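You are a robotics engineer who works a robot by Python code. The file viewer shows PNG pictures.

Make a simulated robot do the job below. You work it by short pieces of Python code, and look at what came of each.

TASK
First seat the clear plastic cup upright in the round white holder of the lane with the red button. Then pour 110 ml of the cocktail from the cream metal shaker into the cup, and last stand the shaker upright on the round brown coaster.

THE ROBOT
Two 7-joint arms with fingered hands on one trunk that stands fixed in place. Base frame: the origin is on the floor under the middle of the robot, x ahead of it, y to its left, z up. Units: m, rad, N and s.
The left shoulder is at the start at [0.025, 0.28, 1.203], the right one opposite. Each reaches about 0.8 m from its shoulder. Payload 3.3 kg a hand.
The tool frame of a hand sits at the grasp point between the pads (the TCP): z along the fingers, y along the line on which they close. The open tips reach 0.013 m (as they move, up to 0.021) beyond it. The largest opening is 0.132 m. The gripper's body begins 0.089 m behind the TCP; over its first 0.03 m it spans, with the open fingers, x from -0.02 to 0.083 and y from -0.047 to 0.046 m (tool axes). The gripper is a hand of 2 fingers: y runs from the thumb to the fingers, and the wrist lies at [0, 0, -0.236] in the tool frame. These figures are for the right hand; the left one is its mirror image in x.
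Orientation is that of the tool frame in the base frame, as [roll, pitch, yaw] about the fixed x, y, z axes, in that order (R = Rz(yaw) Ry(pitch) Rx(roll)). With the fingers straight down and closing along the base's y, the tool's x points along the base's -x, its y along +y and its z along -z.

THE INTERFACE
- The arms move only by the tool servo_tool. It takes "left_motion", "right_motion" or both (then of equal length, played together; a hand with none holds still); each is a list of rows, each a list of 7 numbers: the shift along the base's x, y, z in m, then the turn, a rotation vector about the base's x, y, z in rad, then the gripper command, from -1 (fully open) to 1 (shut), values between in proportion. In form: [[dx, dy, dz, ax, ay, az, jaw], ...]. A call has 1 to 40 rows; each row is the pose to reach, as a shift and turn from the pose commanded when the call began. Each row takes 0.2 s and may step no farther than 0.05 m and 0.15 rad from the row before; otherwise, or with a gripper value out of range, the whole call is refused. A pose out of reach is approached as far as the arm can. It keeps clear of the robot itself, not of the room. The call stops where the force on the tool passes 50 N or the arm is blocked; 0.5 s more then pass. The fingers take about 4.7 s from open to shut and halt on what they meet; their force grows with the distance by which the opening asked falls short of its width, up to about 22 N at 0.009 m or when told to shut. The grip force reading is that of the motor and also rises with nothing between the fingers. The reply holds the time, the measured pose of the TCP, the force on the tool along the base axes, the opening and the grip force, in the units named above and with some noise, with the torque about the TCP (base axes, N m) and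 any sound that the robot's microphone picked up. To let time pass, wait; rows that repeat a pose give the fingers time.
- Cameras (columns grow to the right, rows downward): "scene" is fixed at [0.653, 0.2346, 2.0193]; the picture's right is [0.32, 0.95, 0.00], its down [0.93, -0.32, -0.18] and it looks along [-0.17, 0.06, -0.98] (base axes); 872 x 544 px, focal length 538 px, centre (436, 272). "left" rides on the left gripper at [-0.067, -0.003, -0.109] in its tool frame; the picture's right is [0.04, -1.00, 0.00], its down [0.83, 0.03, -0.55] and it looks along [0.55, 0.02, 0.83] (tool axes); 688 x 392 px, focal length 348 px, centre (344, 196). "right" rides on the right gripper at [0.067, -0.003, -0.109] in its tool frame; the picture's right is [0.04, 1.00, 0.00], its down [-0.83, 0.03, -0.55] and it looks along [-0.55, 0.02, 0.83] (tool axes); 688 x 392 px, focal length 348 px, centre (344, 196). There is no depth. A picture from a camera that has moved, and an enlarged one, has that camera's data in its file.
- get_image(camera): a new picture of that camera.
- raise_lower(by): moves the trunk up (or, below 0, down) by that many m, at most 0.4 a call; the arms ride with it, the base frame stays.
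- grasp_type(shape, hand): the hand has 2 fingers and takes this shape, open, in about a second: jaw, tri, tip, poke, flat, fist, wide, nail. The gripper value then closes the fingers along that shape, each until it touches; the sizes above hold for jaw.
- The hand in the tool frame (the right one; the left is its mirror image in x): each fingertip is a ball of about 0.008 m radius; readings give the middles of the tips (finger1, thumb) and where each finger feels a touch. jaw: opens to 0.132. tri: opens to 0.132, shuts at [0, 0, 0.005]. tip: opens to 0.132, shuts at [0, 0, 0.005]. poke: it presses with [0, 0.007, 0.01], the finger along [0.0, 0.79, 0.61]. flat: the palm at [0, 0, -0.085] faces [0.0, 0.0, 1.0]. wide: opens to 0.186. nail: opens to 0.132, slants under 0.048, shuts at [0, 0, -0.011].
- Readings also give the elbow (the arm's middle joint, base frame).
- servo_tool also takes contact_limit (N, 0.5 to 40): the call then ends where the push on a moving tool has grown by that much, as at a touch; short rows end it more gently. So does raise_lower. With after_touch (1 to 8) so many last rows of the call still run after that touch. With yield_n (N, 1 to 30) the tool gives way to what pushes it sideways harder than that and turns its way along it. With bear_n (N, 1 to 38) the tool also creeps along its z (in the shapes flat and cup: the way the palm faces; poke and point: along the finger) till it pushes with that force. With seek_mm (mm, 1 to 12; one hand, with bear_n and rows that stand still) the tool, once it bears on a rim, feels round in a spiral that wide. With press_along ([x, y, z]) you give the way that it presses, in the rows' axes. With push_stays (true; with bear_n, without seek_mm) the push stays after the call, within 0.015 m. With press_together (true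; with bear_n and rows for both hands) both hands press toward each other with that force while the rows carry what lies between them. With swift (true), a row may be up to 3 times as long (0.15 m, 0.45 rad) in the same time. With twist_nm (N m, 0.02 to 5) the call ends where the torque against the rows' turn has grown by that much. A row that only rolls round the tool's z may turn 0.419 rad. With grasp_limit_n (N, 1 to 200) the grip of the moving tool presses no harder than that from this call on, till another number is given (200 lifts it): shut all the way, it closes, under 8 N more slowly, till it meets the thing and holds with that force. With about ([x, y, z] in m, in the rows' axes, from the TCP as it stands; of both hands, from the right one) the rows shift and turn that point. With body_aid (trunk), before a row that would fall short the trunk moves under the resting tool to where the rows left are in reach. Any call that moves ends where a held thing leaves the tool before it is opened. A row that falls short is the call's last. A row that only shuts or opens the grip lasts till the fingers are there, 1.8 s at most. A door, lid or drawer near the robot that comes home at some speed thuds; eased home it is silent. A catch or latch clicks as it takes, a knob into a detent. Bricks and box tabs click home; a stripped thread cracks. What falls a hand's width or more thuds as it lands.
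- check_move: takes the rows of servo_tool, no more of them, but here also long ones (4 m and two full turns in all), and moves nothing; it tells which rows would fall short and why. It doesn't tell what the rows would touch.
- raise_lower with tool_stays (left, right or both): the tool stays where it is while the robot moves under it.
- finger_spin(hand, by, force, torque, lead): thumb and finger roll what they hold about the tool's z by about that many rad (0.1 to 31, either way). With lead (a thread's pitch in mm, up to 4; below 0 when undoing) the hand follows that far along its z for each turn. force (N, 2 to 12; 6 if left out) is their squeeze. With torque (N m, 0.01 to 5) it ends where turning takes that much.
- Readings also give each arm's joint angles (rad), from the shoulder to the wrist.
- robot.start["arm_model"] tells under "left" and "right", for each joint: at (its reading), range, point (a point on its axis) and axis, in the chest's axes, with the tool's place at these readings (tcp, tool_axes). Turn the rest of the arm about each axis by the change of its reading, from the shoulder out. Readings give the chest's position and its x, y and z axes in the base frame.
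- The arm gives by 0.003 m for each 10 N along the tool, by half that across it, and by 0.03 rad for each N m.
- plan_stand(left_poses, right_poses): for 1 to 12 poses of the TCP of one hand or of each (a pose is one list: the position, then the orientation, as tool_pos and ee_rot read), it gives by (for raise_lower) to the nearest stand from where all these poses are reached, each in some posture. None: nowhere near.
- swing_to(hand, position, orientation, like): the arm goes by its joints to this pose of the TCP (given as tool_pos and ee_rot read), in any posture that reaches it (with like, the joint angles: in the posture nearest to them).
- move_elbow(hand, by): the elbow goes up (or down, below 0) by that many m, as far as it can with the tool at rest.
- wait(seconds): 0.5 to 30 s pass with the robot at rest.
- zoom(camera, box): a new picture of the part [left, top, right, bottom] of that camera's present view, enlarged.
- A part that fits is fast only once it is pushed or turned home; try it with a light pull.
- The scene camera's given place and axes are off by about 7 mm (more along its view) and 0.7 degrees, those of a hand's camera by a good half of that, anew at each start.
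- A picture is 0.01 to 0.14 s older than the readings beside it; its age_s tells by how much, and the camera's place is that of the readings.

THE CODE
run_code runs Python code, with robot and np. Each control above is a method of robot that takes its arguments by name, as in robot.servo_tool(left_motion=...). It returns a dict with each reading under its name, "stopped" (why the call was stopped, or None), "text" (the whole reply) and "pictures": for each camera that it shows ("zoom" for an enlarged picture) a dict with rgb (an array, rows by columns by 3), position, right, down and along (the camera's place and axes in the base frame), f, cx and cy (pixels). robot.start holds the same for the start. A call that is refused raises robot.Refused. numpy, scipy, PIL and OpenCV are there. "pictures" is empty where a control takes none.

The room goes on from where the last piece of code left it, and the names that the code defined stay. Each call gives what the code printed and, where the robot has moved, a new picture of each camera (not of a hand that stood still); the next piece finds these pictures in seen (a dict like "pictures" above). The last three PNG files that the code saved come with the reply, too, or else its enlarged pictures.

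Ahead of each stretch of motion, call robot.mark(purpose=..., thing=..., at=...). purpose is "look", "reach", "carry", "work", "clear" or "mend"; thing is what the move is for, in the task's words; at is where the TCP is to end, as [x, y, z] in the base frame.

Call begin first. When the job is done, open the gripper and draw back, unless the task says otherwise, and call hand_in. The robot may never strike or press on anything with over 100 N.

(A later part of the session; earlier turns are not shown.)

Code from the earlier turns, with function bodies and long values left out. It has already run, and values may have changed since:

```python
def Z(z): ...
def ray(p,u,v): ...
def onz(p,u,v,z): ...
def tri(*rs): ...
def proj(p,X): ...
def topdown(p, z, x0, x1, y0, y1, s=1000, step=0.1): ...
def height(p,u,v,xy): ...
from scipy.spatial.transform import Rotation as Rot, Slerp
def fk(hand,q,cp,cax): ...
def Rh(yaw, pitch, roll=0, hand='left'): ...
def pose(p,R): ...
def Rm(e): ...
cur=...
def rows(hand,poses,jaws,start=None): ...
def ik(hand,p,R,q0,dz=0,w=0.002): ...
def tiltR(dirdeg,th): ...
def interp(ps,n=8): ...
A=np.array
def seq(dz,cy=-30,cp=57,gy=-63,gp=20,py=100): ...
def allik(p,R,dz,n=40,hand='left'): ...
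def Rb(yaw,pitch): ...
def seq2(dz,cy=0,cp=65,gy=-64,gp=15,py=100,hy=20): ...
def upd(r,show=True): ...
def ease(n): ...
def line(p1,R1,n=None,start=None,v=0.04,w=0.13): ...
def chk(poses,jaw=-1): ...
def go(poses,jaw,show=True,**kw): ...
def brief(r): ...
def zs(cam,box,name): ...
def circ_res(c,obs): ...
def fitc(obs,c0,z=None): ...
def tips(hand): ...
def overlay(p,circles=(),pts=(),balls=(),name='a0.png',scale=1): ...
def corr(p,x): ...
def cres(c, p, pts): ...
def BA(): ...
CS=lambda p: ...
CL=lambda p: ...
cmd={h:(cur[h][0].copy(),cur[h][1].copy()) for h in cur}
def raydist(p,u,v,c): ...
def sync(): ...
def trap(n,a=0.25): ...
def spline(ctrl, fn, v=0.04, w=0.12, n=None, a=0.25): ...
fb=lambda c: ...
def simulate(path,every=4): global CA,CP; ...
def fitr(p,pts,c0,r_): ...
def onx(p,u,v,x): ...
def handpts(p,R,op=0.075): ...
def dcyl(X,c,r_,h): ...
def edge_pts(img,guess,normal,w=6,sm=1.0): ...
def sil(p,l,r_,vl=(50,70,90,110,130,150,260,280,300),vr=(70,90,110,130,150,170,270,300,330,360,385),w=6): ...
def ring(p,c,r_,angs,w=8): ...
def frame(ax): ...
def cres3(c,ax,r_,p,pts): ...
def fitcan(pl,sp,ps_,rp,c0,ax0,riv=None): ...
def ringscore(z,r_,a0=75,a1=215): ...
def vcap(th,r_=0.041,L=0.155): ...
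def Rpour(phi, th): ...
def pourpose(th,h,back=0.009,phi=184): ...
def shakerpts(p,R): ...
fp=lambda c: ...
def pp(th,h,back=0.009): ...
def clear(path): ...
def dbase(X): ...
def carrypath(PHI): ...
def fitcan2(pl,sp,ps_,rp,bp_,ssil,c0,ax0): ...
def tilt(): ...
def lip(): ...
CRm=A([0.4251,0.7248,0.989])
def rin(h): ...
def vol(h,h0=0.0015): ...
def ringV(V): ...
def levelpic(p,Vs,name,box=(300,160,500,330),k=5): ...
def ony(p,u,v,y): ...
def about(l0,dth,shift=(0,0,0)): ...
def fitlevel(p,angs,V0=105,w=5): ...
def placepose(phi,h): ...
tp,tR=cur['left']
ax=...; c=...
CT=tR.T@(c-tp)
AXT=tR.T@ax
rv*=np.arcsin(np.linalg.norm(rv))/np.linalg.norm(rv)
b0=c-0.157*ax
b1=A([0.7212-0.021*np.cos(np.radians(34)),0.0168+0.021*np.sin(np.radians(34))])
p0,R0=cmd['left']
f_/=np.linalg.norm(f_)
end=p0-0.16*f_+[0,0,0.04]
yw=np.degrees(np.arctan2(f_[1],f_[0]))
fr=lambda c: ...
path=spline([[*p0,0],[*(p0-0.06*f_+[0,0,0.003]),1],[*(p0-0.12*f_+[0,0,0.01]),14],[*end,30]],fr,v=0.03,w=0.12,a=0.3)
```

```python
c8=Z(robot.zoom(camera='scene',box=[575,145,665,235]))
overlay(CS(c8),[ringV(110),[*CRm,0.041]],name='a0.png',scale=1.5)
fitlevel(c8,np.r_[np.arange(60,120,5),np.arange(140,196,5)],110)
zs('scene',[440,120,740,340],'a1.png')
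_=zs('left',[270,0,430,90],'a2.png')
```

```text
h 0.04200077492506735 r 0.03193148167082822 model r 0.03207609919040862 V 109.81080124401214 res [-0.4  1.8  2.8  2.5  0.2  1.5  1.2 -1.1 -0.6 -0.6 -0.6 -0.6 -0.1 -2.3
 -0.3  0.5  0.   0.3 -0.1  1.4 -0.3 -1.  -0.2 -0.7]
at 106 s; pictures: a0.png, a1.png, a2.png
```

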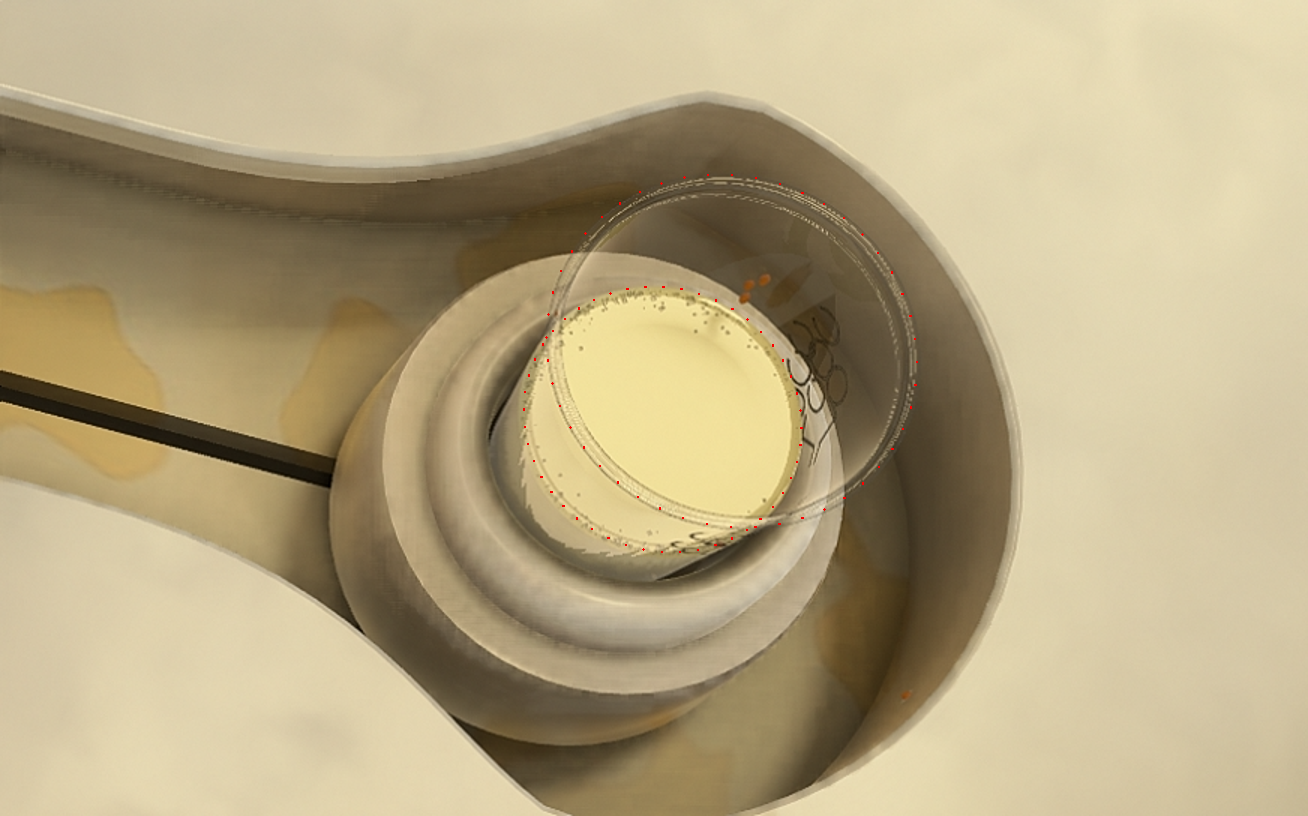

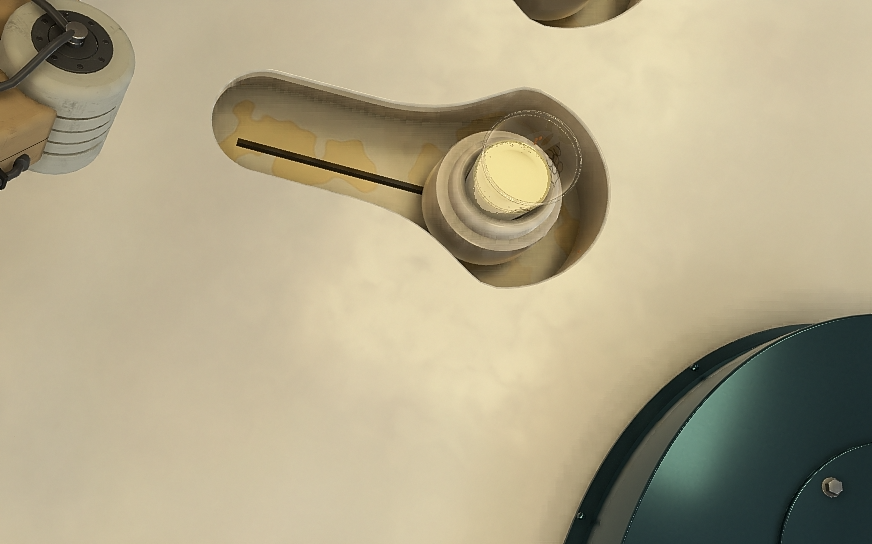

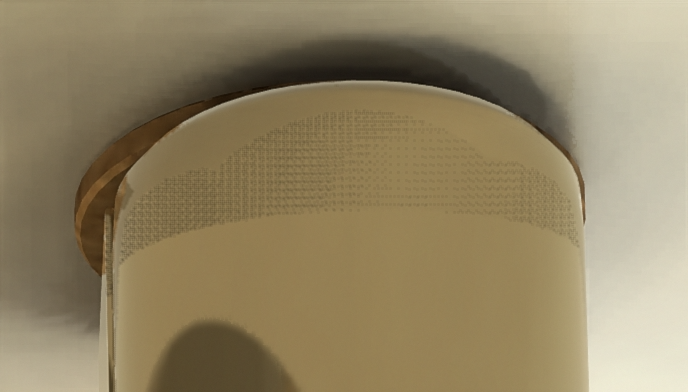

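Request:
hand_in()

```text
Handed in.
```

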